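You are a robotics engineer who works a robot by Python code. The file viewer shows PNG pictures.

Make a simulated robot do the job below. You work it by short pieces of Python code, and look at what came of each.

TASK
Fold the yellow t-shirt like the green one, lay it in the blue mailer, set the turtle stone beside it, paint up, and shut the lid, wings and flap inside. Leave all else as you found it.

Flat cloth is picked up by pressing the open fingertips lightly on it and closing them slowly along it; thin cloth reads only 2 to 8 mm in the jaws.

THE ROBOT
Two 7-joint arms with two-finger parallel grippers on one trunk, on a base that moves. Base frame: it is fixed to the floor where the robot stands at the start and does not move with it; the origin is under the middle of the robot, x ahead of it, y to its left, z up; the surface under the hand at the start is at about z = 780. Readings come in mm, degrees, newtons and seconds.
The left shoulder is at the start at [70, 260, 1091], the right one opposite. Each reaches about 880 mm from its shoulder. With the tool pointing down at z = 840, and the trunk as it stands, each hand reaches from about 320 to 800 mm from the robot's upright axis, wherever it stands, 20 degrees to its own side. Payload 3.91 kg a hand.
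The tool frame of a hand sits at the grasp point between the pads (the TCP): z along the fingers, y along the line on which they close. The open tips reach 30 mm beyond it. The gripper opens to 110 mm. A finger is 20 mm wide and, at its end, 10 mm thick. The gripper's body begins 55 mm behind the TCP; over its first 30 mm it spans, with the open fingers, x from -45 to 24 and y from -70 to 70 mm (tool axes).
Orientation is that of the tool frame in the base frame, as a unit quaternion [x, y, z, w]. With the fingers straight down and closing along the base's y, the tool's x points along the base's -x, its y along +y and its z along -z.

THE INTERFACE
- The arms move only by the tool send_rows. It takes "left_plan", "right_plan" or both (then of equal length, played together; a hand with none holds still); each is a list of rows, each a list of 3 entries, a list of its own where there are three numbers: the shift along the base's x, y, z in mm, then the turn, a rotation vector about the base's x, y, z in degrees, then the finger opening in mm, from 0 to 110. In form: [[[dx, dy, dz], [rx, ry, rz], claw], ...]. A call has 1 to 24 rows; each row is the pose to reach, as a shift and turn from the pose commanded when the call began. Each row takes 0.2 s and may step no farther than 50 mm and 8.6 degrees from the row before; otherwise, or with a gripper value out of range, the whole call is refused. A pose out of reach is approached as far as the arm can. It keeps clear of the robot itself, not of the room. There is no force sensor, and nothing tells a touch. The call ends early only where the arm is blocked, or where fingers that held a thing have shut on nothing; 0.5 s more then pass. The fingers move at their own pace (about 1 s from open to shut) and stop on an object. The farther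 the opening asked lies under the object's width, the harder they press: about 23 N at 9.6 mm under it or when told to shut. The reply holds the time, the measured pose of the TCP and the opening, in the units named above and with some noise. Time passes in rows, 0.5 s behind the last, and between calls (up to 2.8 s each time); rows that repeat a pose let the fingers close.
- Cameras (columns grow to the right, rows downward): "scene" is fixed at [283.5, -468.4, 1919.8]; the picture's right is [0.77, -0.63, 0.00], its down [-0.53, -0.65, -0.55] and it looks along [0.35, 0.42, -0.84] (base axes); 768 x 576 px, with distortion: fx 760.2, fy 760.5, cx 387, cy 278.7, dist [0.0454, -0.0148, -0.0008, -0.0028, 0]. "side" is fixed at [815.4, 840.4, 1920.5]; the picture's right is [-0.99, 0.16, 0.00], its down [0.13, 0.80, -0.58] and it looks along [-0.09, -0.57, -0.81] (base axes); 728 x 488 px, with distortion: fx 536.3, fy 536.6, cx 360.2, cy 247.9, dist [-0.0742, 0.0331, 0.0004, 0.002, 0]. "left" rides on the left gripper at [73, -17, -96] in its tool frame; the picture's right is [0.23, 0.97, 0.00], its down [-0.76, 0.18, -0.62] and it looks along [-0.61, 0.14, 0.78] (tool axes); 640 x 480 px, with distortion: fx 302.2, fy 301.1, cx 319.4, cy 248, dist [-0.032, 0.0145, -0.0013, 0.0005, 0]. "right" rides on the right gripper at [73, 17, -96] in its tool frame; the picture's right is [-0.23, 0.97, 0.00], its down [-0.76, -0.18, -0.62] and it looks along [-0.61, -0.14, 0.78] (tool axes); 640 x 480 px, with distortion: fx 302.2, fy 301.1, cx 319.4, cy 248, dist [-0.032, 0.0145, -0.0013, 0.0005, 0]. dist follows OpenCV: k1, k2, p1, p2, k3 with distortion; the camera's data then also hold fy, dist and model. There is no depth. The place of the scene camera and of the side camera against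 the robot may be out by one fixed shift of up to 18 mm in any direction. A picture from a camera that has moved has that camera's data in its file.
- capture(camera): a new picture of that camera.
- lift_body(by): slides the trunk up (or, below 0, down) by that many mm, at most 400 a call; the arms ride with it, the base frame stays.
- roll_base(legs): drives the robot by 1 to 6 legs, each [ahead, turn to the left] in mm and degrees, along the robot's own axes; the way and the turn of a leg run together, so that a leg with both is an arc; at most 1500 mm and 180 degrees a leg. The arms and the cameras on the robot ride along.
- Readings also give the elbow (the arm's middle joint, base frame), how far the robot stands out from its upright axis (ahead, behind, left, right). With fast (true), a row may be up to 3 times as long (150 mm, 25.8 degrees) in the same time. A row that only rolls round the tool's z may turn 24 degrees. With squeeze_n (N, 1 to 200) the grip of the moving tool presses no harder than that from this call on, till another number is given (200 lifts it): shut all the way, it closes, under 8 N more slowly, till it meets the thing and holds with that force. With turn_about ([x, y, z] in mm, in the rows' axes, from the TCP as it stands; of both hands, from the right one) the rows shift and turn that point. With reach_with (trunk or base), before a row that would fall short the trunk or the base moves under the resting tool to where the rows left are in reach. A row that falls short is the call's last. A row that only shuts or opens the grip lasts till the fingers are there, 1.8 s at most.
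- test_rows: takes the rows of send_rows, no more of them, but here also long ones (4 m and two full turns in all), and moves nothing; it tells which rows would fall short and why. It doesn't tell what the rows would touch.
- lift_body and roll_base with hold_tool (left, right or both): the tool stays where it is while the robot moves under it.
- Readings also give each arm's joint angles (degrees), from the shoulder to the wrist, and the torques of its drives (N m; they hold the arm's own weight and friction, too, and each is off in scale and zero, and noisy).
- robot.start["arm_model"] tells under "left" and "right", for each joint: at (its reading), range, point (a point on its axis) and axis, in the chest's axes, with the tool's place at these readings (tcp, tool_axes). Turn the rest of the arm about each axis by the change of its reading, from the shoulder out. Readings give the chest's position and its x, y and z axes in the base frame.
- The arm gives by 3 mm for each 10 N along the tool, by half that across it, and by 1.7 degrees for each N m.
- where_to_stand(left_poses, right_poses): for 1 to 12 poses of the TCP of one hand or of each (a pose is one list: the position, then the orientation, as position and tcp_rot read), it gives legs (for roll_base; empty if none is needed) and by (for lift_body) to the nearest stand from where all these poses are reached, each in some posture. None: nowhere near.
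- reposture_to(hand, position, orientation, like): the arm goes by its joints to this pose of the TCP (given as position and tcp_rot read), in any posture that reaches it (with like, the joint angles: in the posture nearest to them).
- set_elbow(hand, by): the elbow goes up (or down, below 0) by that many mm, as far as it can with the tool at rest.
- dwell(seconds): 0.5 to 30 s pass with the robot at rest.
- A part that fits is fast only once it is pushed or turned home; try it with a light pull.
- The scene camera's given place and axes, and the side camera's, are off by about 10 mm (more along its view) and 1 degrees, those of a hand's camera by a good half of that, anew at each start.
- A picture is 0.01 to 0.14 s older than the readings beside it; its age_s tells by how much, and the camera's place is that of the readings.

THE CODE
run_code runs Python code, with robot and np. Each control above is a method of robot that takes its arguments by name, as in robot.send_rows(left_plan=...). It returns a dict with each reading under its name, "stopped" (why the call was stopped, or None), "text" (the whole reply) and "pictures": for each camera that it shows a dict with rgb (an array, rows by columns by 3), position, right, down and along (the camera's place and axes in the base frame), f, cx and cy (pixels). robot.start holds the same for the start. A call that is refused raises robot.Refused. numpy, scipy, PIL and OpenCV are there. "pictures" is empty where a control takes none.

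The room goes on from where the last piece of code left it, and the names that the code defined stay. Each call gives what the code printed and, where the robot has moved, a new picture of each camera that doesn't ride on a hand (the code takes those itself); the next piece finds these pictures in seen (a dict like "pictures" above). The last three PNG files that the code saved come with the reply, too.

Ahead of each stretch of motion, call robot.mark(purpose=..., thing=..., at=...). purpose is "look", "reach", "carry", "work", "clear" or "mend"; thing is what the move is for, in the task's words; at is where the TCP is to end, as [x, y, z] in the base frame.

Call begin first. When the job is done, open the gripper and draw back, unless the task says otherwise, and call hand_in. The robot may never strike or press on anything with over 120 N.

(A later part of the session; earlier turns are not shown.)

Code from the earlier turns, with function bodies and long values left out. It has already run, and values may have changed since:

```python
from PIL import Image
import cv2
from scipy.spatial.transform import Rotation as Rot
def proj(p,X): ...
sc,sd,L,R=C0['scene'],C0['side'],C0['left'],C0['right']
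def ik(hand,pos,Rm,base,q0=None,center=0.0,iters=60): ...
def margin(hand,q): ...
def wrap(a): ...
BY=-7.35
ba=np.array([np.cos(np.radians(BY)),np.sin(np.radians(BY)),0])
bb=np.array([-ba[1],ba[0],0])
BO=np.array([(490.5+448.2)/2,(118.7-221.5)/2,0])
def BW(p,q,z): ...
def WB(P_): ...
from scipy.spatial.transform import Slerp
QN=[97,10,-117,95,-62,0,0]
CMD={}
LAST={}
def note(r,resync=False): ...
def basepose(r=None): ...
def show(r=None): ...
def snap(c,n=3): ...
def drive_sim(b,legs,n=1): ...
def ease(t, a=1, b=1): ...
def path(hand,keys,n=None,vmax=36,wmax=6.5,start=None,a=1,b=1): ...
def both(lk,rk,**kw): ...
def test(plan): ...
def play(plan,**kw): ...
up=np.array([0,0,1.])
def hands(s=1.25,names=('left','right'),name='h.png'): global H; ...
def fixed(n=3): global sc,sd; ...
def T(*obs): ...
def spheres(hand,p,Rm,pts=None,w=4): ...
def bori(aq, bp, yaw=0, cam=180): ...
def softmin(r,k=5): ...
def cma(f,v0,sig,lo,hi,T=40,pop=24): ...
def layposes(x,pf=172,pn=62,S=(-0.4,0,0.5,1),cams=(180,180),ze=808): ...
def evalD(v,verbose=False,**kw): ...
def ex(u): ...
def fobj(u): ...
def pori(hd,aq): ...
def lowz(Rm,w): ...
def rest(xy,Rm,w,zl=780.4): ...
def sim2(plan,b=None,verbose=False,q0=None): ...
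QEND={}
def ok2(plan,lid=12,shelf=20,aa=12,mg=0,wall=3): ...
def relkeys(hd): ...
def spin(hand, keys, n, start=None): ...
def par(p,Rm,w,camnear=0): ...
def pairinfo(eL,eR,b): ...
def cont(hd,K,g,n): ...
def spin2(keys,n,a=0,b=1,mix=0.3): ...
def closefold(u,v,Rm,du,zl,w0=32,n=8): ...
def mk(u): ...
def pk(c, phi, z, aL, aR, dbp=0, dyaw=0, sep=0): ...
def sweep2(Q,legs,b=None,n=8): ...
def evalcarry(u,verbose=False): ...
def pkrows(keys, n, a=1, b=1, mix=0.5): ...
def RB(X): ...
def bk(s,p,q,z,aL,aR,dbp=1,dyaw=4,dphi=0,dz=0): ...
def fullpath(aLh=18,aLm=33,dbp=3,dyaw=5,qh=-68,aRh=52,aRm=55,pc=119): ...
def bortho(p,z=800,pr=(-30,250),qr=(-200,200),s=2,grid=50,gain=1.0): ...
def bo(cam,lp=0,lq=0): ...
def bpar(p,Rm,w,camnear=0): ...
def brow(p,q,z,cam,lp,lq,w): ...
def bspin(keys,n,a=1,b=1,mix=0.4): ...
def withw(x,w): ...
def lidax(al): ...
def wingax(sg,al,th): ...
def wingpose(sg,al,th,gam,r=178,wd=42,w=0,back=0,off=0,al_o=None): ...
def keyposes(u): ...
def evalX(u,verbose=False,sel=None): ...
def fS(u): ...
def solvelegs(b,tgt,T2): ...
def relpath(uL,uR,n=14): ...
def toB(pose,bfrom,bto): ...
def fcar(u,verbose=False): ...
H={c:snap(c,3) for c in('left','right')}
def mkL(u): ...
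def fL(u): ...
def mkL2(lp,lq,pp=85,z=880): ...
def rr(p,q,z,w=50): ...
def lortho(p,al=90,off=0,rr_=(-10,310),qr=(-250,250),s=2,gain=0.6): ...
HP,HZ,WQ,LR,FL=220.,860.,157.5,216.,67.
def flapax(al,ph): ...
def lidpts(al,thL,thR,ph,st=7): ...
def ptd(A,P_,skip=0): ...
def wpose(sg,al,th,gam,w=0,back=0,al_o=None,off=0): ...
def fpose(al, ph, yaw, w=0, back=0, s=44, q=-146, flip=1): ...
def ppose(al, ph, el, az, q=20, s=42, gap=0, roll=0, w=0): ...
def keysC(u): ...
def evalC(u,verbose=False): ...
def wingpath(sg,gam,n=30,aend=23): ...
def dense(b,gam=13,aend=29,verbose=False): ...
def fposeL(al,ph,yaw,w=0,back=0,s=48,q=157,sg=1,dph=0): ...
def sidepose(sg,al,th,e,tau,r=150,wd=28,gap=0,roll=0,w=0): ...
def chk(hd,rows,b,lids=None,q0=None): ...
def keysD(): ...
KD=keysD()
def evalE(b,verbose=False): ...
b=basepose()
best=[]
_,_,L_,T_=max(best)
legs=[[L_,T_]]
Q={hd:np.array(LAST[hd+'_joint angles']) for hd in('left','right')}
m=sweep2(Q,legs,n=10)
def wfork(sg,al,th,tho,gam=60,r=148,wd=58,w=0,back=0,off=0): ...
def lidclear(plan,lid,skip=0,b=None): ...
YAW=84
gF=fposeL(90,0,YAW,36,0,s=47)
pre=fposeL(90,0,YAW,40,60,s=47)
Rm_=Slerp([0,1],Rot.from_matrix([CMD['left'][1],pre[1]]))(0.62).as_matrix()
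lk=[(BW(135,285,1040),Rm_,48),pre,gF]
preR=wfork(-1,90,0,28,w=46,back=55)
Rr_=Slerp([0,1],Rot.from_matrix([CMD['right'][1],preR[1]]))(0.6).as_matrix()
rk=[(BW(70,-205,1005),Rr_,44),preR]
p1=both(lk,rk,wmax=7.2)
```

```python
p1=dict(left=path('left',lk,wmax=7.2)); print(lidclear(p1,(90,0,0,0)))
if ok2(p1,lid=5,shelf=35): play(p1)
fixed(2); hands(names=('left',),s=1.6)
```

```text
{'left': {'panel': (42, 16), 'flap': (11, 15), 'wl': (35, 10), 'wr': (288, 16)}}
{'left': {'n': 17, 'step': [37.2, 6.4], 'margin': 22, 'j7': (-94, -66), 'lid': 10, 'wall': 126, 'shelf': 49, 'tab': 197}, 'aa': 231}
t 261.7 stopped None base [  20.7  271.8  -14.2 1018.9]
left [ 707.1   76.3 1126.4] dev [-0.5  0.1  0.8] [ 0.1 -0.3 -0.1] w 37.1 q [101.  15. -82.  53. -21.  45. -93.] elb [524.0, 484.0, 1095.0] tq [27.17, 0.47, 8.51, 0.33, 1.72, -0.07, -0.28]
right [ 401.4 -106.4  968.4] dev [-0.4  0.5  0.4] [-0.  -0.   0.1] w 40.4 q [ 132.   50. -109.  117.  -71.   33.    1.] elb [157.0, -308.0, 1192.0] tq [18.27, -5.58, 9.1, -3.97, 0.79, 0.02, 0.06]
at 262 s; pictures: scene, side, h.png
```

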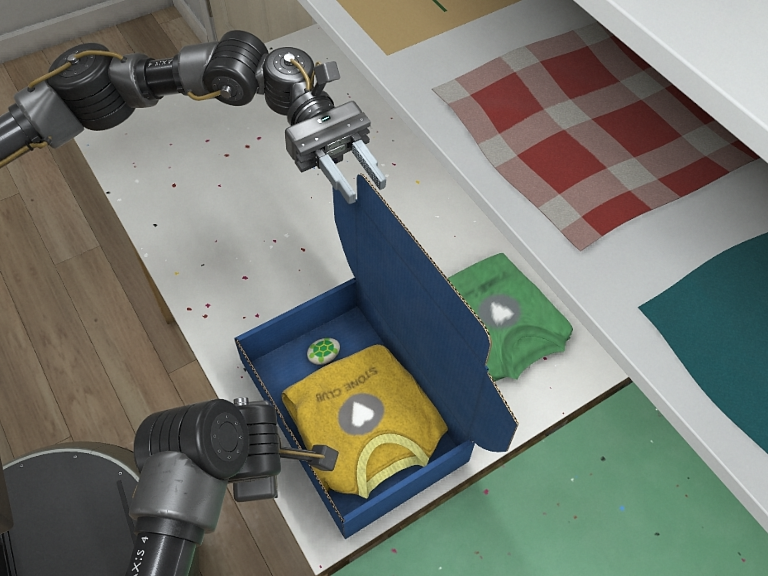

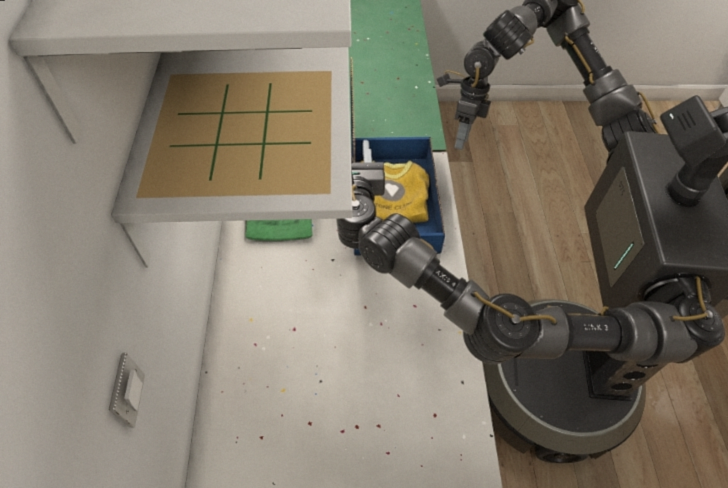

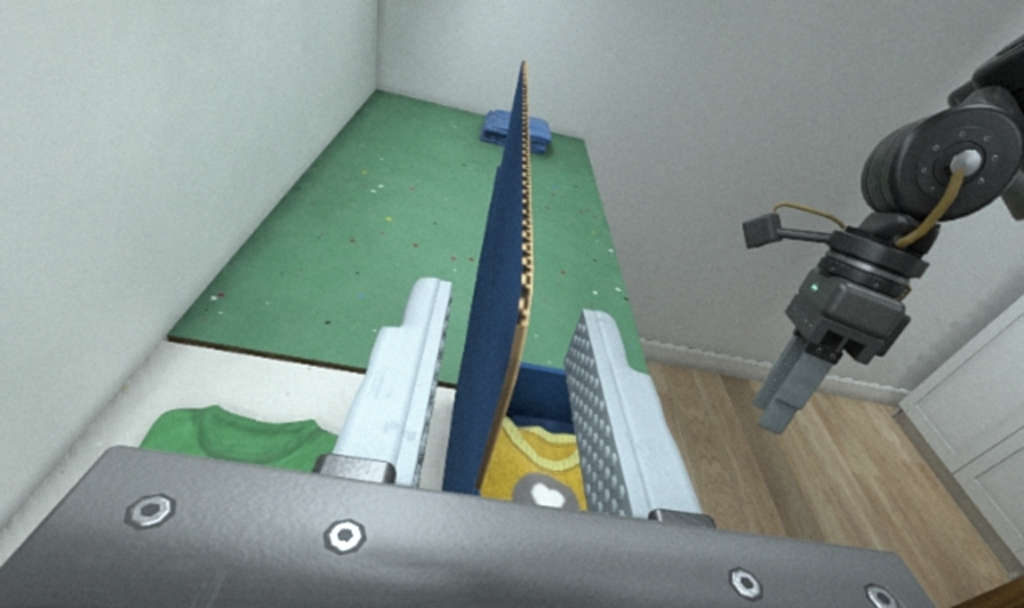

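```python
def flaproll(phe,al1=90,n=15,yaw1=YAW):
    t=np.arange(1,n+1)/n; s=0.6*t+0.4*ease(t); return [fposeL(90+(al1-90)*x,phe*x,YAW+(yaw1-YAW)*x,0,s=47) for x in s]
for phe in(80,90,100):
    rows=flaproll(phe); print(phe,sim2(dict(left=rows))['left'],QEND['left'].round(0),test(dict(left=rows))[:300])
```

```text
80 {'n': 15, 'step': [5.5, 6.4], 'margin': 38, 'j7': (-161, -95), 'lid': -9, 'wall': 161, 'shelf': 57, 'tab': 198} [  99.   25.  -94.   80.    1.   22. -162.] every row is in reach
90 {'n': 15, 'step': [6.2, 7.2], 'margin': 38, 'j7': (-171, -95), 'lid': -9, 'wall': 153, 'shelf': 57, 'tab': 197} [  99.   26.  -95.   81.    4.   22. -171.] every row is in reach
100 {'n': 15, 'step': [6.9, 8.0], 'margin': 39, 'j7': (-181, -96), 'lid': -9, 'wall': 142, 'shelf': 57, 'tab': 196} [  98.   25.  -97.   81.    7.   22. -181.] every row is in reach
at 262 s; pictures: scene, side
```

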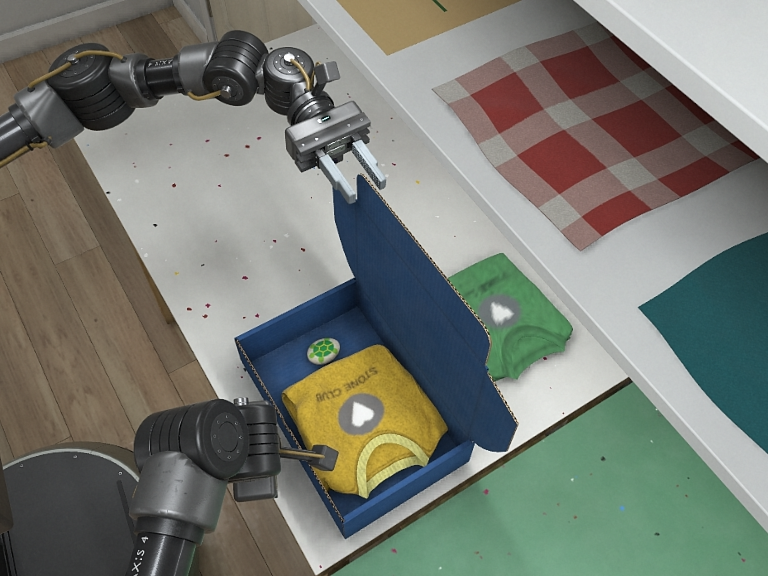

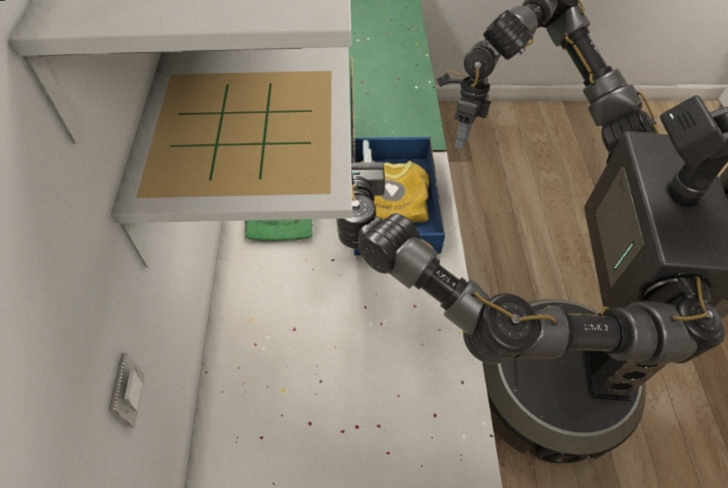

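```python
rows=[fposeL(90,0,YAW,14,0,s=47),fposeL(90,0,YAW,0,0,s=47),fposeL(90,0,YAW,0,0,s=47)]+flaproll(93)
robot.mark(purpose='work',thing='mailer lid flap',at=[float(x) for x in rows[-1][0]])
print(lidclear(dict(left=rows[-6:]),(90,0,0,90),skip=8))
r=play(dict(left=rows),squeeze_n=10)
fixed(2); hands(names=('left',),s=1.6)
```

```text
{'left': {'panel': (58, 5), 'flap': (56, 4), 'wl': (13, 5), 'wr': (371, 5)}}
t 267.5 stopped None base [  20.1  271.8  -14.2 1019.1]
left [ 656.3   82.9 1076.2] dev [-2.2  0.4  2.8] [-0.1  0.1 -0.1] w 5.3 q [ 103.   25. -106.   81.   14.   21. -168.] elb [523.0, 549.0, 1092.0] tq [22.78, -0.2, 7.98, -2.34, 1.0, -0.47, -0.46]
right [ 400.9 -106.3  968.8] dev [-0.9  0.6  0.8] [-0.  -0.   0.1] w 40.4 q [ 132.   50. -109.  117.  -71.   33.    1.] elb [157.0, -308.0, 1192.0] tq [17.89, -5.96, 9.03, -4.18, 0.72, 0.06, 0.07]
at 267 s; pictures: scene, side, h.png
```

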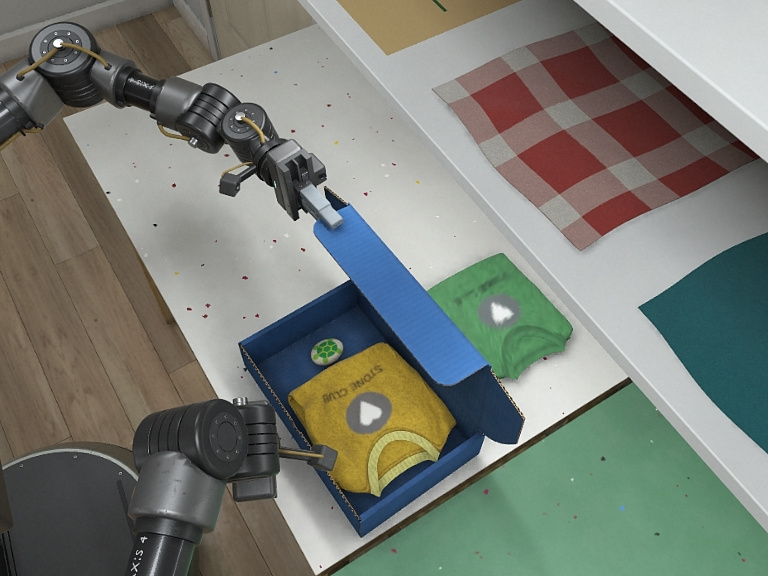

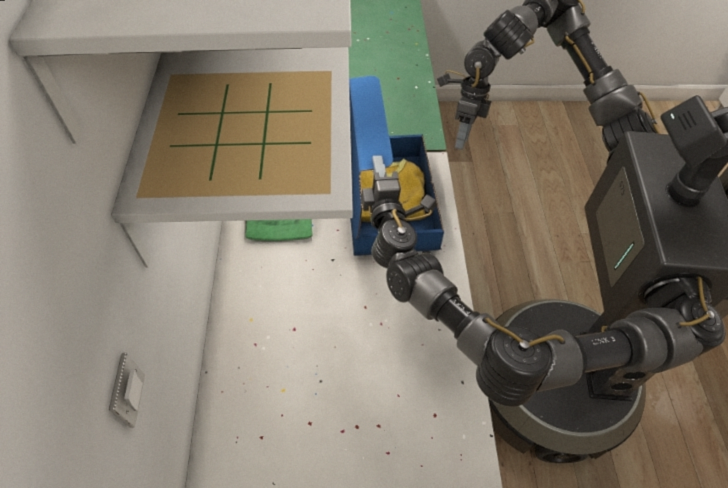

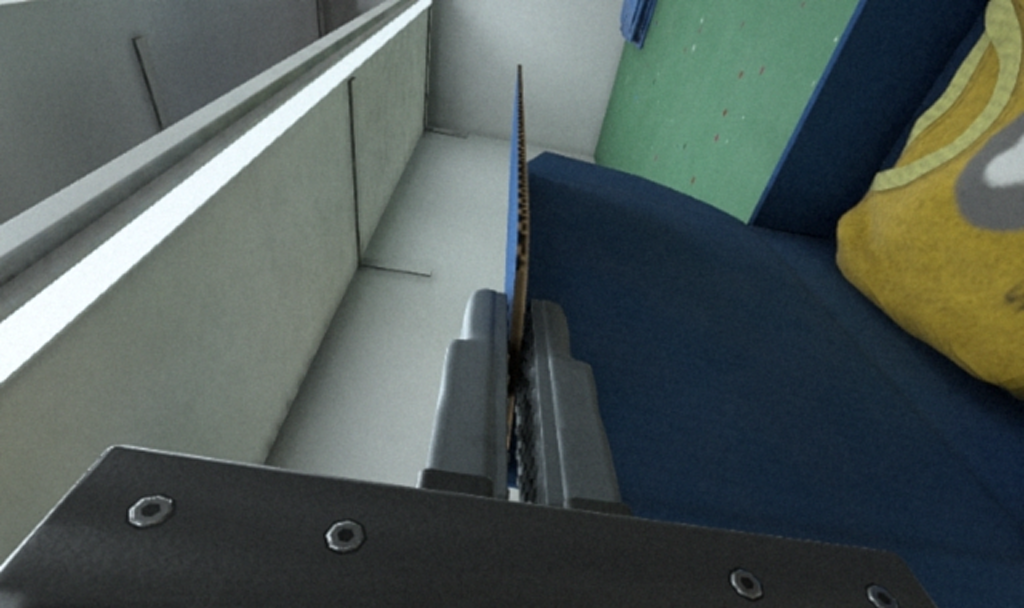

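```python
fixed(4)
def drawbox(p,O=None,yaw=None,crop=None,s=3):
    im=cv2.resize(np.ascontiguousarray(p['rgb'][crop[1]:crop[3],crop[0]:crop[2]]),None,fx=s,fy=s,interpolation=cv2.INTER_CUBIC); im=(255*(im/255.)**0.75).astype(np.uint8)
    for z in(780,858):
        uv=(proj(p,[BW(0,171,z),BW(0,-171,z),BW(221,-171,z),BW(221,171,z)])-crop[:2]+.5)*s
        cv2.polylines(im,[np.round(uv).astype(np.int32)],True,(255,0,0),1)
    return im
a=drawbox(sc,crop=(220,170,540,550),s=2.4); b_=drawbox(sd,crop=(320,70,470,260),s=4.8)
Image.fromarray(np.hstack([a,b_])).save('z.png')
```

```text
at 267 s; pictures: z.png
```

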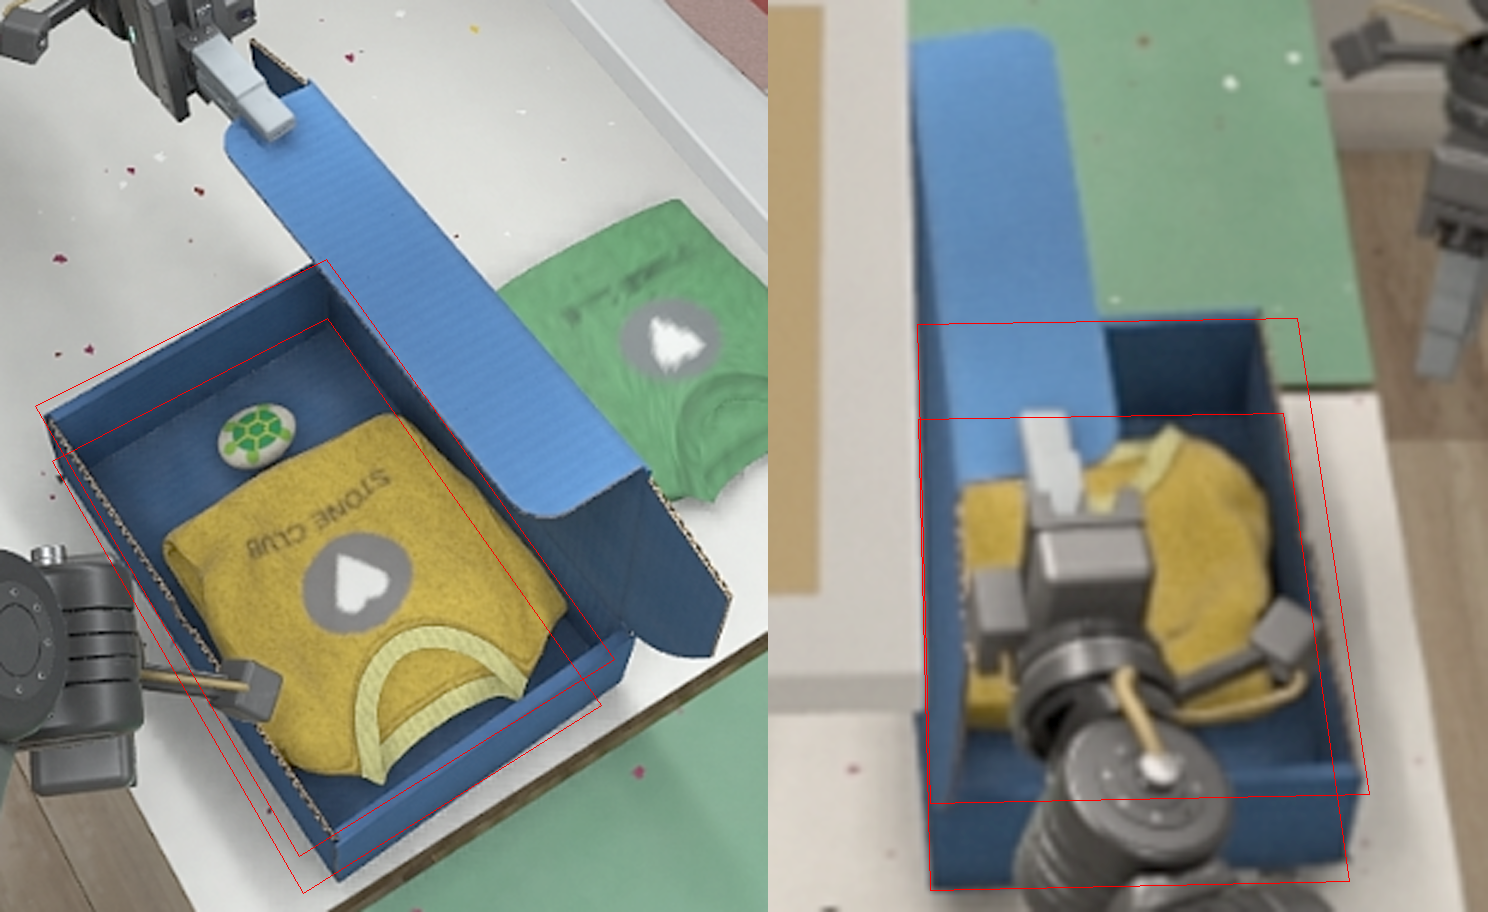

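```python
p_,R_,_=CMD['left']; p_=p_+np.array([-2,0,4.])
rows=[(p_,R_,12.),(p_+up*3,R_,26.),(p_+up*6,R_,42.),(p_+up*8,R_,58.),(p_+up*9-R_[:,2]*6,R_,66.),(p_+up*10-R_[:,2]*20,R_,66.),(p_+up*10-R_[:,2]*38,R_,62.),(p_+up*10-R_[:,2]*50,R_,56.)]
robot.mark(purpose='clear',thing='mailer lid flap',at=[float(x) for x in rows[-1][0]])
r=play(dict(left=rows))
fixed(4); hands(names=('left',),s=1.6)
a=drawbox(sc,crop=(220,170,540,550),s=2.4); b_=drawbox(sd,crop=(320,70,470,260),s=4.8)
Image.fromarray(np.hstack([a,b_])).save('z.png')
```

```text
t 269.5 stopped None base [  20.8  271.7  -14.2 1019.1]
left [ 656.8  132.8 1087.1] dev [-0.9  0.3 -0. ] [0.  0.4 0.2] w 58.0 q [ 105.   32. -106.   86.   13.   23. -168.] elb [513.0, 595.0, 1098.0] tq [24.68, -0.91, 10.15, -1.63, 1.8, -0.33, -0.27]
right [ 401.4 -106.5  968.4] dev [-0.4  0.4  0.4] [0. 0. 0.] w 40.4 q [ 132.   50. -109.  117.  -71.   33.    1.] elb [157.0, -308.0, 1192.0] tq [18.6, -6.3, 8.63, -3.99, 0.72, 0.03, 0.08]
at 270 s; pictures: scene, side, h.png, z.png
```

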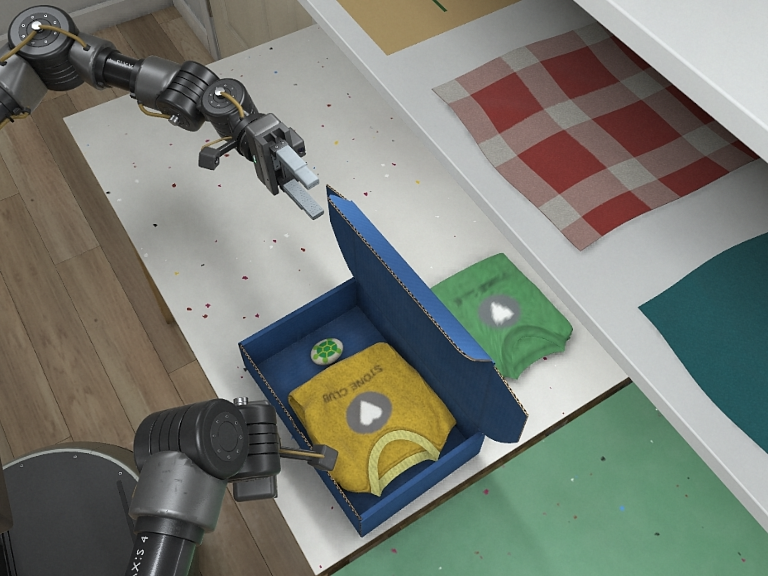

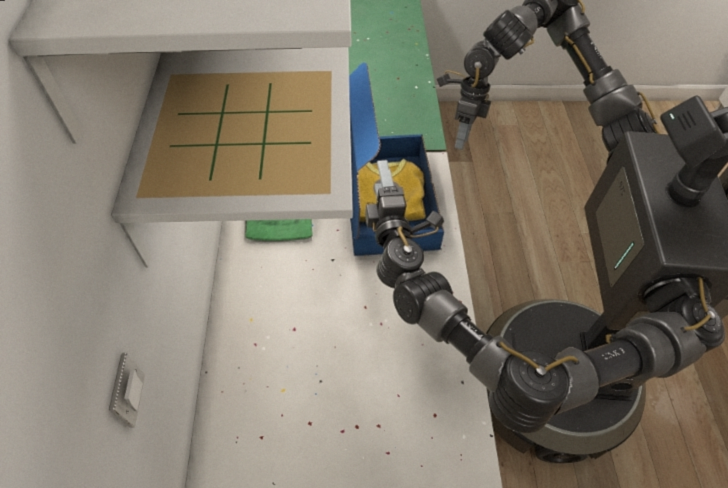

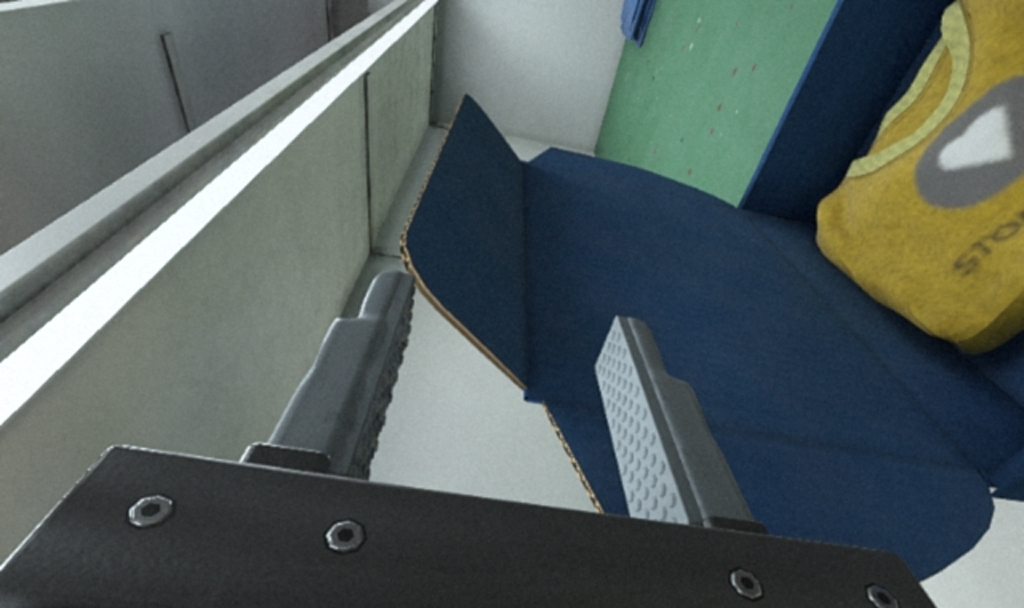

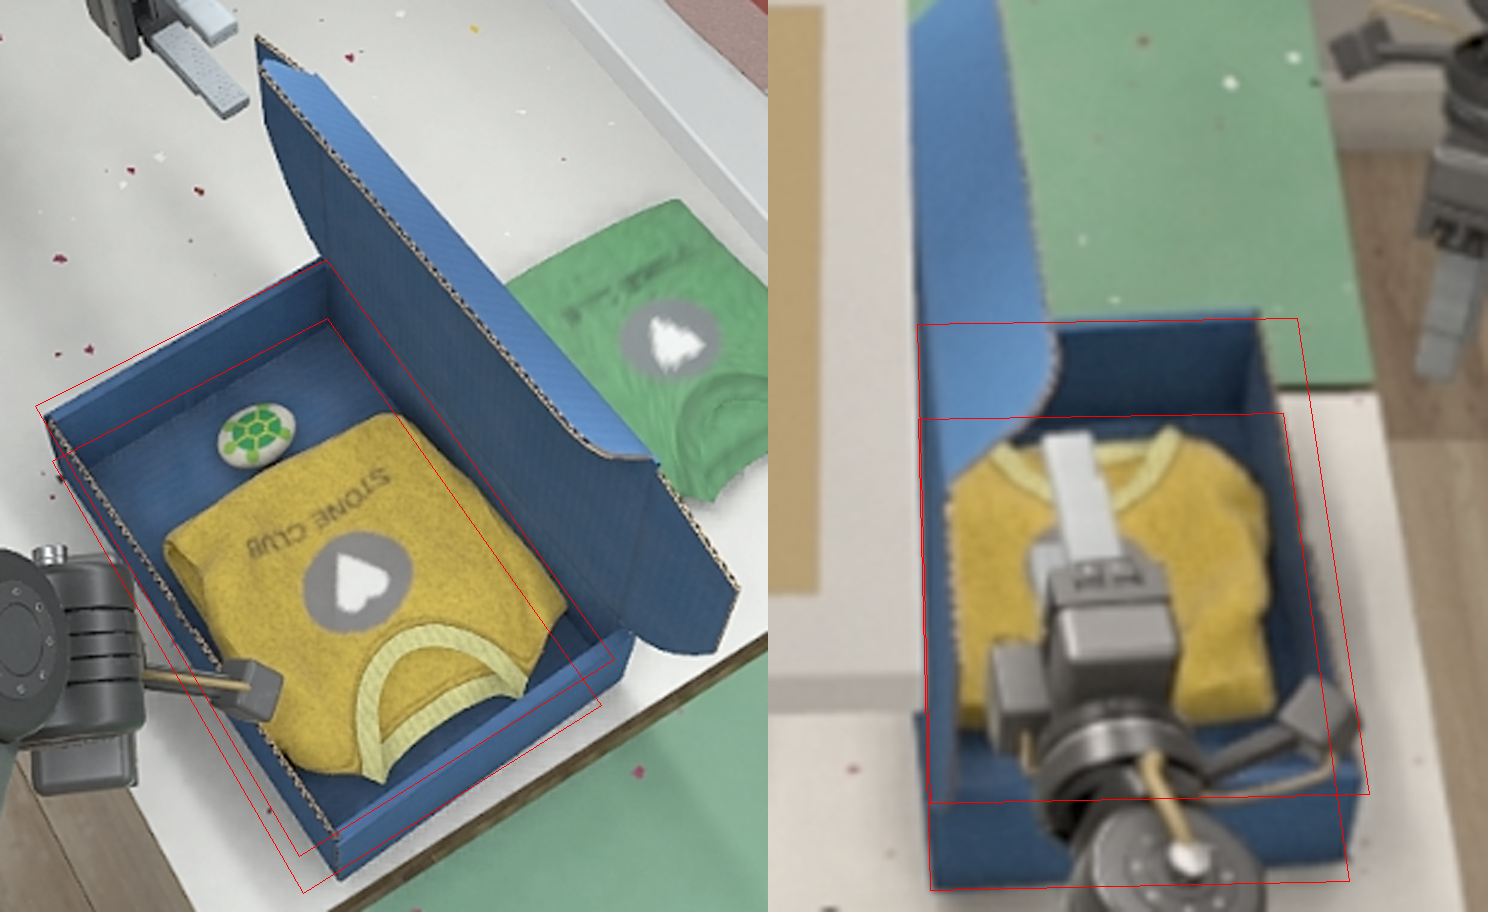

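```python
BO0,BY0=BO.copy(),BY
def setbox(ox,oy,yaw):
    global BO,BY,ba,bb
    BO=np.array([ox,oy,0.]); BY=float(yaw); a=np.radians(yaw); ba=np.array([np.cos(a),np.sin(a),0]); bb=np.array([-np.sin(a),np.cos(a),0])
def polys(al,thL,thR,ph,thick=True):
    r_,d_=lidax(al); O=BW(HP,0,HZ); Pl=[]
    for (p0,q0),(p1_,q1) in(((0,171),(0,-171)),((0,-171),(221,-171)),((221,-171),(221,171)),((221,171),(0,171))):
        Pl.append(np.array([BW(p0,q0,780.5),BW(p1_,q1,780.5),BW(p1_,q1,858),BW(p0,q0,858)]))
    Pl.append(np.array([BW(0,171,783),BW(0,-171,783),BW(221,-171,783),BW(221,171,783)]))
    for sg in(1,-1): Pl.append(np.array([BW(0,sg*171,858),BW(0,sg*159,858),BW(221,sg*159,858),BW(221,sg*171,858)]))
    f_,fn=flapax(al,ph)
    for o in((-1.5,1.5) if thick else (0,)):
        Pl.append(np.array([O+r*r_+q*bb+o*d_ for r,q in((0,WQ),(LR,WQ),(LR,-WQ),(0,-WQ))]))
        Pl.append(np.array([O+LR*r_+s*f_+q*bb+o*fn for s,q in((0,152),(52,152),(62,148),(67,137),(67,-137),(62,-148),(52,-152),(0,-152))]))
        for sg,th in((1,thL),(-1,thR)):
            _,w_,n_=wingax(sg,al,th); Pl.append(np.array([O+sg*WQ*bb+r*r_+w*w_+o*n_ for r,w in((3,0),(6,10),(17,25),(42,43),(92,68),(181,68),(207,0))]))
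    return Pl
def dens(Pn,k=6): return np.vstack([np.linspace(a,b_,k,endpoint=False) for a,b_ in zip(Pn,np.roll(Pn,-1,0))])
def masks(p):
    im=cv2.GaussianBlur(p['rgb'].astype(np.float32),(0,0),0.6); R_,G_,B_=im[...,0],im[...,1],im[...,2]; S=im.sum(2)+1
    blue=np.clip(((B_-R_)/S-0.05)/0.08,0,1)*((B_-G_)>0)
    bg=((im.mean(2)>125)&(abs(R_-B_)<35))|((G_-R_>15)&(G_-B_>12))
    return blue.astype(np.float32),bg.astype(np.float32)
def render(p,Pl,ss=2):
    h,w=p['rgb'].shape[:2]; m=np.zeros((h*ss,w*ss),np.uint8)
    for Pn in Pl:
        uv=proj(p,dens(Pn)); uv=uv[uv[:,0]>-5000]
        if len(uv)>2: cv2.fillPoly(m,[np.round(((uv+.5)*ss-.5)*16).astype(np.int32)],255,cv2.LINE_8,4)
    return cv2.resize(m,(w,h),interpolation=cv2.INTER_AREA).astype(np.float32)/255
def fitbox(pics,x0,free,sig,T=20):
    M=[masks(p) for p in pics]; x0=np.array(x0,float)
    def f(u):
        x=x0.copy(); x[free]=u; setbox(*x[:3]); Pl=polys(*x[3:]); c=0
        for p,(bl,bg) in zip(pics,M):
            m=render(p,Pl); near=NEAR[id(p)]; c+=((1-m)*bl*near).sum()+(m*bg).sum()
        return -c
    setbox(*x0[:3]); NEAR={id(p):cv2.dilate(render(p,polys(*x0[3:])),np.ones((41,41))) for p in pics}
    bs=cma(f,x0[free],sig,x0[free]-60,x0[free]+60,T=T,pop=16); x=x0.copy(); x[free]=bs[1]; setbox(*x[:3]); return x,bs[0]
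def overlay(p,x,crop=None,s=2):
    crop=crop or (0,0,p['rgb'].shape[1],p['rgb'].shape[0])
    im=cv2.resize(np.ascontiguousarray(p['rgb'][crop[1]:crop[3],crop[0]:crop[2]]),None,fx=s,fy=s,interpolation=cv2.INTER_CUBIC); im=(255*(im/255.)**0.7).astype(np.uint8)
    for Pn in polys(*x[3:],thick=False):
        uv=proj(p,dens(Pn)); k=uv[:,0]>-5000; uv=(uv[k]-crop[:2]+.5)*s
        if len(uv)>2: cv2.polylines(im,[np.round(uv).astype(np.int32)],bool(k.all()),(255,0,0),1)
    return im
XB,c=fitbox([sc,sd],[481,-58,-3.7,87,0,0,47],[0,1,2,3,6],[3,3,0.7,2,5],T=25); print(XB.round(1),c)
Image.fromarray(np.hstack([overlay(sc,XB,(220,170,540,550),2.4),overlay(sd,XB,(320,70,470,260),4.8)])).save('z.png'); Image.fromarray(overlay(H['left'],XB,(0,0,640,330),2)).save('h.png')
```

```text
[477.9 -60.6  -4.1  87.6   0.    0.   39.8] -2798.1091
at 270 s; pictures: z.png, h.png
```

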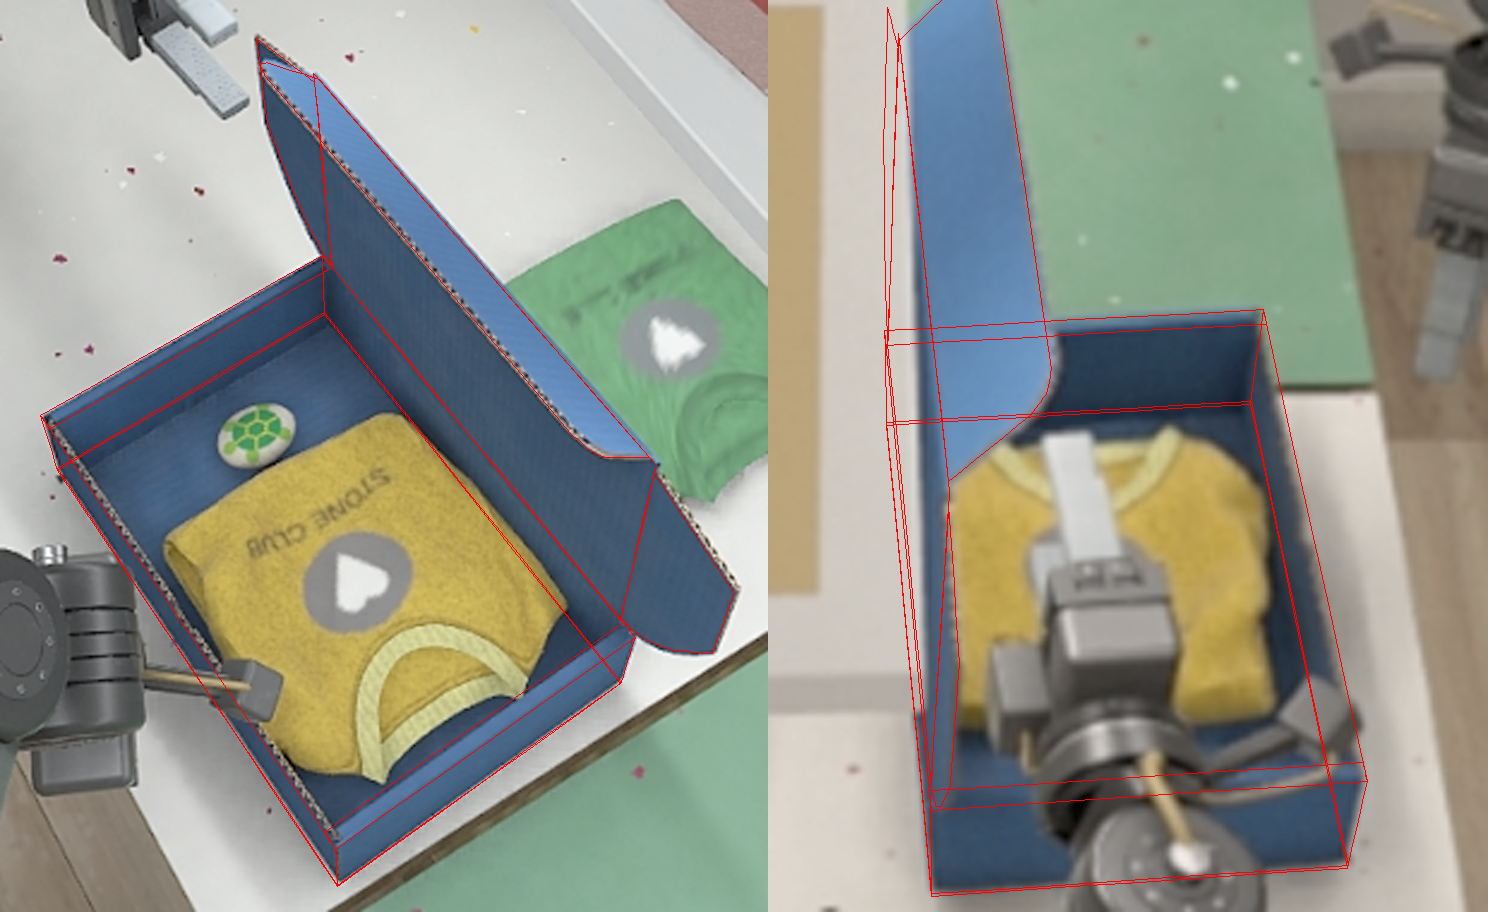

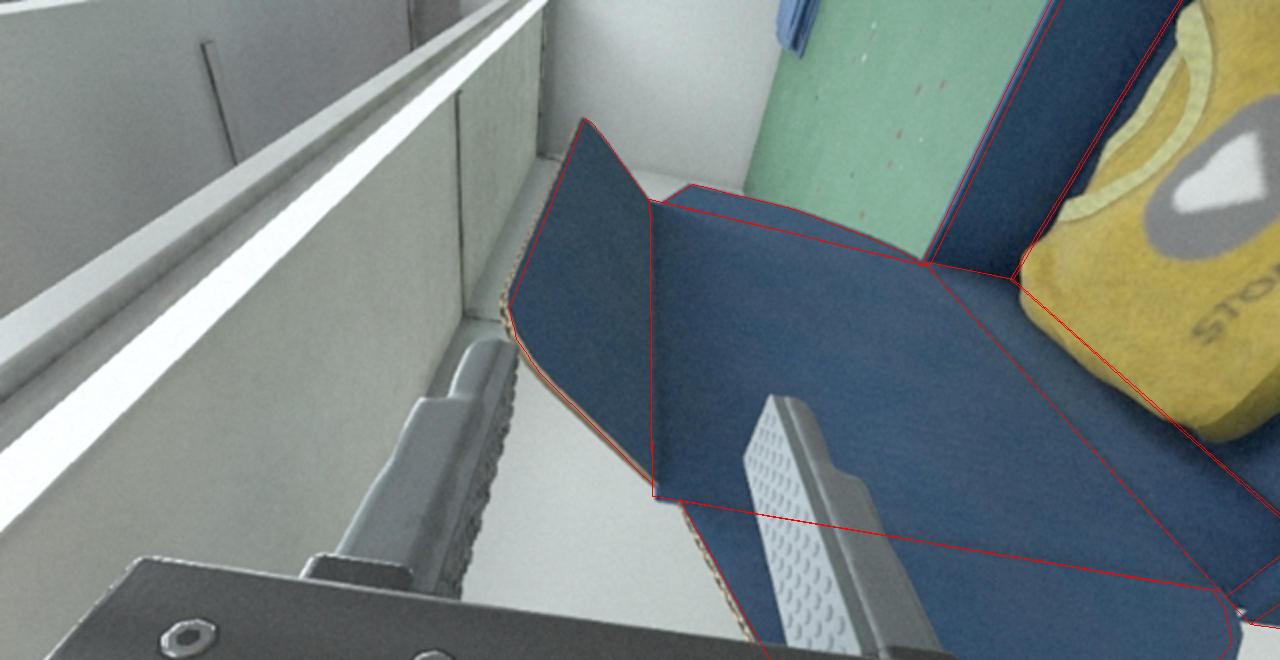

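```python
b=basepose(); print(BO,BY)
def mg1(hd,pose,b,q0=None):
    q,e,pts=ik(hd,pose[0],pose[1],b,np.array(QN if q0 is None else q0,float),center=6,iters=60); return int(min(margin(hd,q),q[3]-15,170-abs(wrap(q[6]))) if e<1.5 else -e)
for al in(87,75):
    for gam in(45,60,75):
        print(al,gam,'R',[mg1('right',wfork(-1,al,0,t,gam,back=40),b) for t in(10,20,30,40)],[mg1('right',wfork(-1,al,0,t,gam),b) for t in(10,20,30,40)],'L',[mg1('left',wfork(1,al,t,t,gam),b) for t in(0,30,60,80,95)],'R',[mg1('right',wfork(-1,al,t,t,gam),b) for t in(60,80,95)])
for e_ in(20,35):
    for tau in(60,70,80):
        print(e_,tau,[[mg1(hd,sidepose(sg,al,th,e_,tau,r=155,wd=35,gap=g),b) for al,th,g in((75,45,12),(72,93,0),(50,93,0),(24,92,0))] for hd,sg in(('left',1),('right',-1))])
```

```text
[477.9 -60.6   0. ] -4.104392654045701
87 45 R [-65, -42, -18, 7] [-52, -33, -14, 7] L [37, 38, 25, 16, 5] R [34, 31, 26]
87 60 R [-66, -41, -14, 14] [-58, -34, -12, 14] L [45, 48, 28, 15, 2] R [45, 45, 38]
87 75 R [-77, -45, -14, 23] [-62, -37, -11, 22] L [49, 43, 36, 10, -8] R [47, 42, 36]
75 45 R [-18, 8, 21, 35] [-9, 11, 23, 35] L [43, 39, 23, 12, 2] R [44, 42, 34]
75 60 R [-34, -6, 23, 41] [-23, 0, 26, 40] L [46, 37, 24, 6, -12] R [46, 37, 31]
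75 75 R [-49, -20, 18, 40] [-35, -11, 22, 39] L [48, 34, 29, -11, -43] R [47, 36, 29]
20 60 [[39, 35, 26, 21], [22, 40, 42, 42]]
20 70 [[45, 41, 31, 26], [-10, 27, 36, 37]]
20 80 [[51, 48, 38, 32], [-37, -1, 24, 29]]
35 60 [[43, 43, 32, 25], [16, 30, 37, 39]]
35 70 [[47, 47, 36, 30], [-10, 17, 26, 32]]
35 80 [[48, 48, 42, 35], [-35, 4, 12, 19]]
at 270 s; pictures: none, as the robot has not moved
```

```python
GAM=50; AL0=87.6; AL1=72; PH=40
def wpad(sg,al,th,tho,w=0,wc=30,rc=140,gam=GAM,back=0,gap=0):
    # the rear pad's tip corner nearest the crease lies on the wing's outer face at (rc,wc)
    r_,w_,n_=wingax(sg,al,th); C_=BW(HP,sg*WQ,HZ)+rc*r_+wc*w_-(1.5+gap)*n_
    R_=wingpose(sg,al,tho,gam)[1]; nh=wingax(sg,al,tho)[2]
    T_=C_-10*R_[:,0]+max(w,3)/2*nh
    return (T_-(30+back)*R_[:,2],R_,float(w))
gW=wpad(1,AL0,0,0,0); gWo=(gW[0],gW[1],34.); preW=(gW[0]-gW[1][:,2]*62,gW[1],38.)
Rm_=Slerp([0,1],Rot.from_matrix([CMD['left'][1],preW[1]]))(0.5).as_matrix()
print(WB(CMD['left'][0]),WB(preW[0]),WB(gW[0]))
lk=[(BW(180,280,1082),Rm_,46),preW,gWo]
p1=dict(left=path('left',lk,wmax=7.2)); print(sim2(p1),lidclear(p1,(AL0,0,0,PH)))
```

```text
[ 165.5  205.4 1087.1] [ 212.   264.4 1051.3] [ 213.7  216.9 1011.5]
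{'left': {'n': 20, 'step': [23.0, 6.8], 'margin': 33, 'j7': (-166, -105), 'lid': 2, 'wall': 132, 'shelf': 59, 'tab': 203}, 'aa': 279} {'left': {'panel': (37, 19), 'flap': (28, 0), 'wl': (9, 19), 'wr': (341, 0)}}
at 270 s; pictures: none, as the robot has not moved
```

```python
def forkR(al,tho,w,back=0):
    # fork centred on the flat right wing, the hand turned by tho
    P_=wingpose(-1,al,0,GAM,r=148,wd=50)[0]; R_=wingpose(-1,al,tho,GAM)[1]; return (P_-R_[:,2]*(back+15),R_,float(w))
preR=forkR(AL1,22,44,58)
Rr_=Slerp([0,1],Rot.from_matrix([CMD['right'][1],preR[1]]))(0.6).as_matrix()
rk=[(BW(40,-200,1015),Rr_,44),preR]
p1=both(lk,rk,wmax=7.2); print(lidclear(p1,(AL0,0,0,PH))); print(lidclear(dict(right=[preR,forkR(AL1,22,44,30),forkR(AL1,22,44)]),(AL1,0,0,PH)))
robot.mark(purpose='reach',thing='mailer lid wings',at=[float(x) for x in gW[0]])
if ok2(p1,lid=-99,shelf=35): play(p1)
fixed(2); hands()
```

```text
{'left': {'panel': (37, 20), 'flap': (28, 0), 'wl': (9, 20), 'wr': (340, 0)}, 'right': {'panel': (93, 20), 'flap': (105, 20), 'wl': (300, 0), 'wr': (37, 20)}}
{'right': {'panel': (31, 2), 'flap': (75, 2), 'wl': (340, 2), 'wr': (8, 2)}}
{'left': {'n': 21, 'step': [21.8, 6.5], 'margin': 33, 'j7': (-166, -106), 'lid': 2, 'wall': 132, 'shelf': 60, 'tab': 203}, 'right': {'n': 21, 'step': [18.3, 6.6], 'margin': 13, 'j7': (-136, -2), 'lid': 42, 'wall': 95, 'shelf': 143, 'tab': 209}, 'aa': 283}
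t 274.4 stopped None base [  20.6  271.9  -14.2 1019.7]
left [ 706.1  140.9 1011.6] dev [-0.4  0.4  0.1] [-0.1  0.2 -0.1] w 33.0 q [ 113.   18. -108.   62.  -34.   43.  -96.] elb [507.0, 506.0, 1155.0] tq [26.6, 0.25, 8.13, -2.66, 1.35, -0.08, -0.25]
right [ 597.9 -328.7 1039.4] dev [-0.9  0.5  0.5] [-0.2 -0.1 -0.2] w 43.5 q [ 115.   40. -129.   33.  -28.   82. -128.] elb [248.0, -283.0, 1132.0] tq [27.94, -5.09, 5.92, -4.02, 1.16, 0.19, 0.07]
at 274 s; pictures: scene, side, h.png
```

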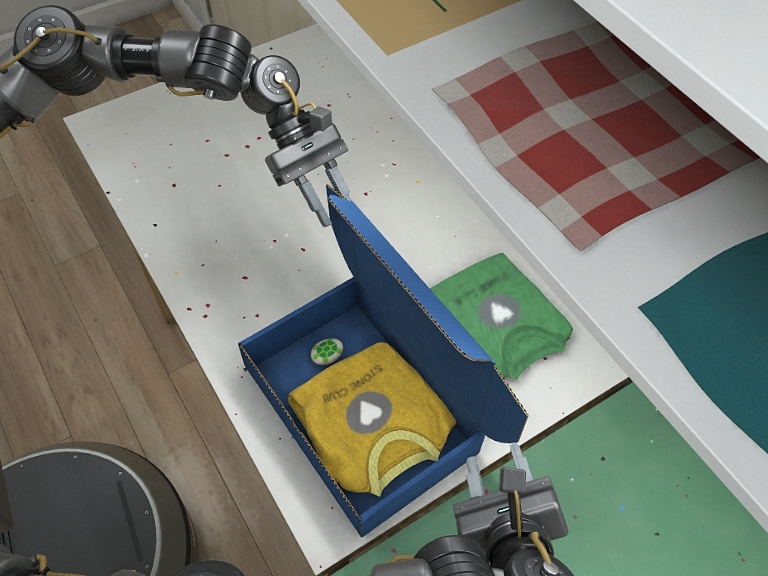

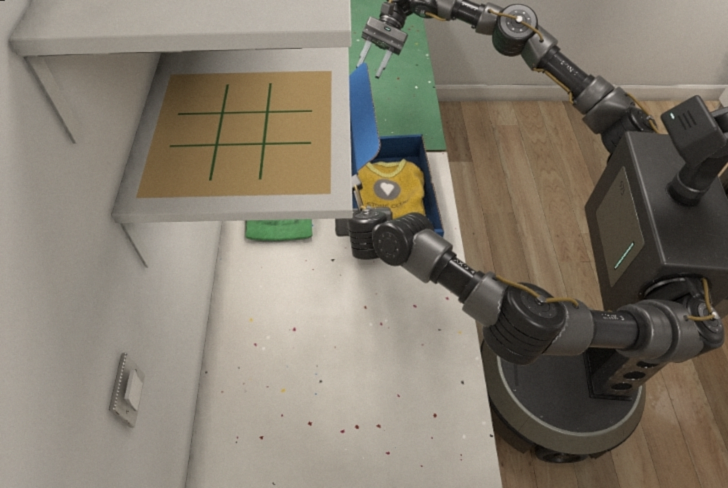

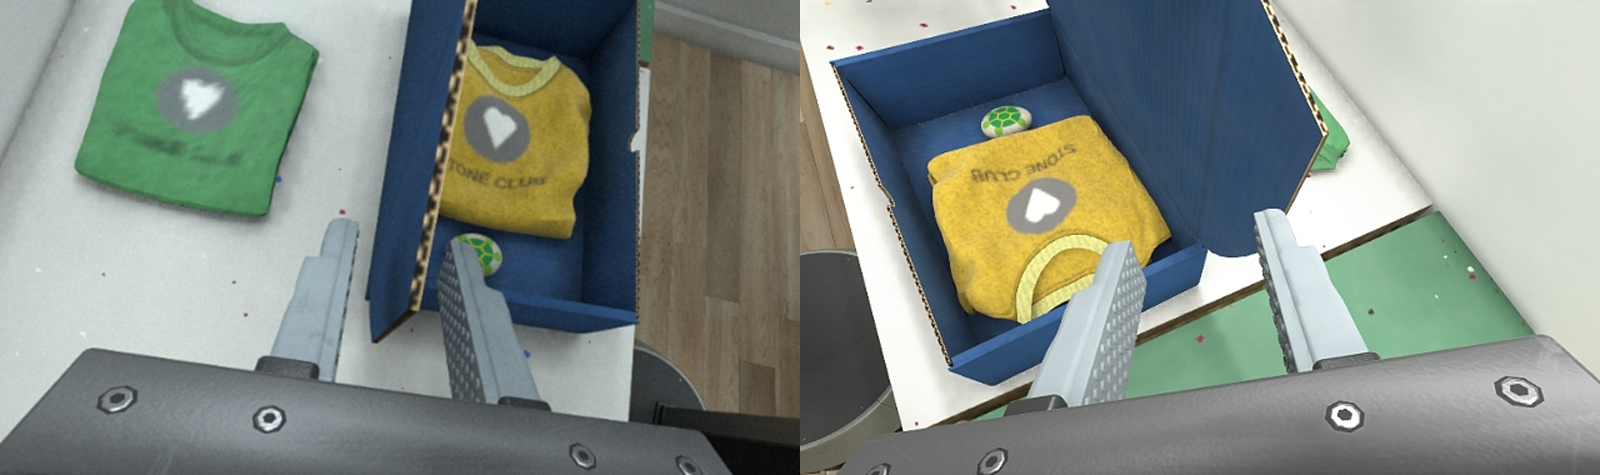

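```python
XB2,c=fitbox([sc,H['left'],H['right']],XB,[0,1,2,3,6],[1.5,1.5,0.3,1,2],T=18); print(XB2.round(1),c)
Image.fromarray(np.vstack([overlay(H[c],XB2,(0,0,640,330),2) for c in('left','right')])).save('h.png')
```

```text
[479.7 -59.7  -4.1  87.1   0.    0.   35.3] -11762.205
at 274 s; pictures: h.png
```

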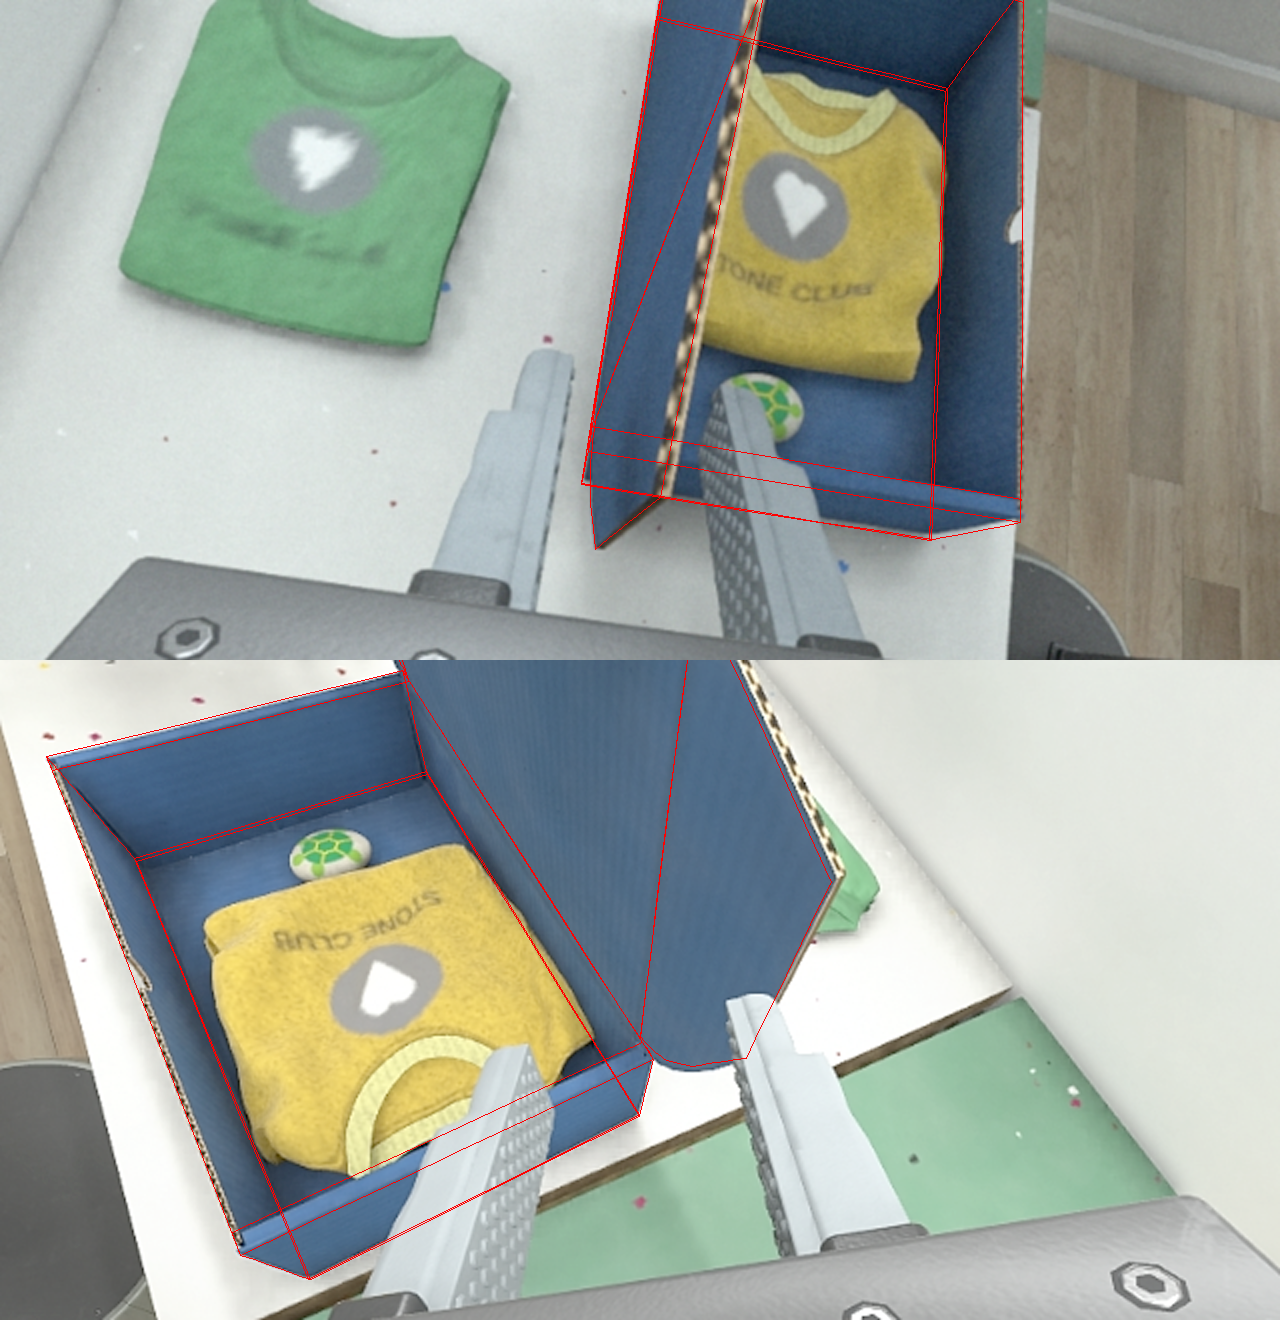

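```python
setbox(479.0,-60.0,-4.1); AL0=87.3
g0=wpad(1,AL0,0,0,0)
Lr=[(g0[0],g0[1],16.),g0]+[wpad(1,AL0+(AL1-AL0)*x,0,0,0) for x in(0.08,0.28,0.52,0.76,0.93,1)]
Rr=[tuple(CMD['right'])]*6+[forkR(AL1,22,44,bk_) for bk_ in(56,52,42,28,14,4,0)]
Lr+=[Lr[-1]]*(len(Rr)-len(Lr))
p1=dict(left=Lr,right=Rr)
robot.mark(purpose='work',thing='mailer lid wings',at=[float(x) for x in Lr[-1][0]])
if ok2(p1,lid=-99,shelf=35): play(p1,squeeze_n=10)
fixed(2); H={c:snap(c,2) for c in('left','right')}; XX=[479,-60,-4.1,72,0,0,38]
Image.fromarray(np.vstack([overlay(H[c],XX,(0,0,640,330),2) for c in('left','right')])).save('h.png')
```

```text
{'left': {'n': 13, 'step': [9.7, 3.7], 'margin': 40, 'j7': (-104, -97), 'lid': -9, 'wall': 125, 'shelf': 90, 'tab': 210}, 'right': {'n': 13, 'step': [14.0, 0.0], 'margin': 16, 'j7': (-131, -127), 'lid': 7, 'wall': 124, 'shelf': 143, 'tab': 207}, 'aa': 374}
t 278.7 stopped None base [  20.7  271.8  -14.2 1019.7]
left [ 667.1  145.1 1005.2] dev [-0.1  1.1  1. ] [0.1 0.7 0.5] w 2.8 q [ 115.   26. -106.   86.  -31.   19.  -98.] elb [501.0, 559.0, 1161.0] tq [23.32, -1.36, 8.62, -2.3, 1.21, -0.02, -0.45]
right [ 629.5 -289.1 1009.4] dev [-0.7  0.4  0.8] [-0.1 -0.  -0.2] w 43.5 q [ 112.   39. -123.   39.  -28.   72. -127.] elb [259.0, -279.0, 1120.0] tq [27.69, -4.41, 5.98, -3.93, 1.54, 0.31, 0.15]
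at 279 s; pictures: scene, side, h.png
```

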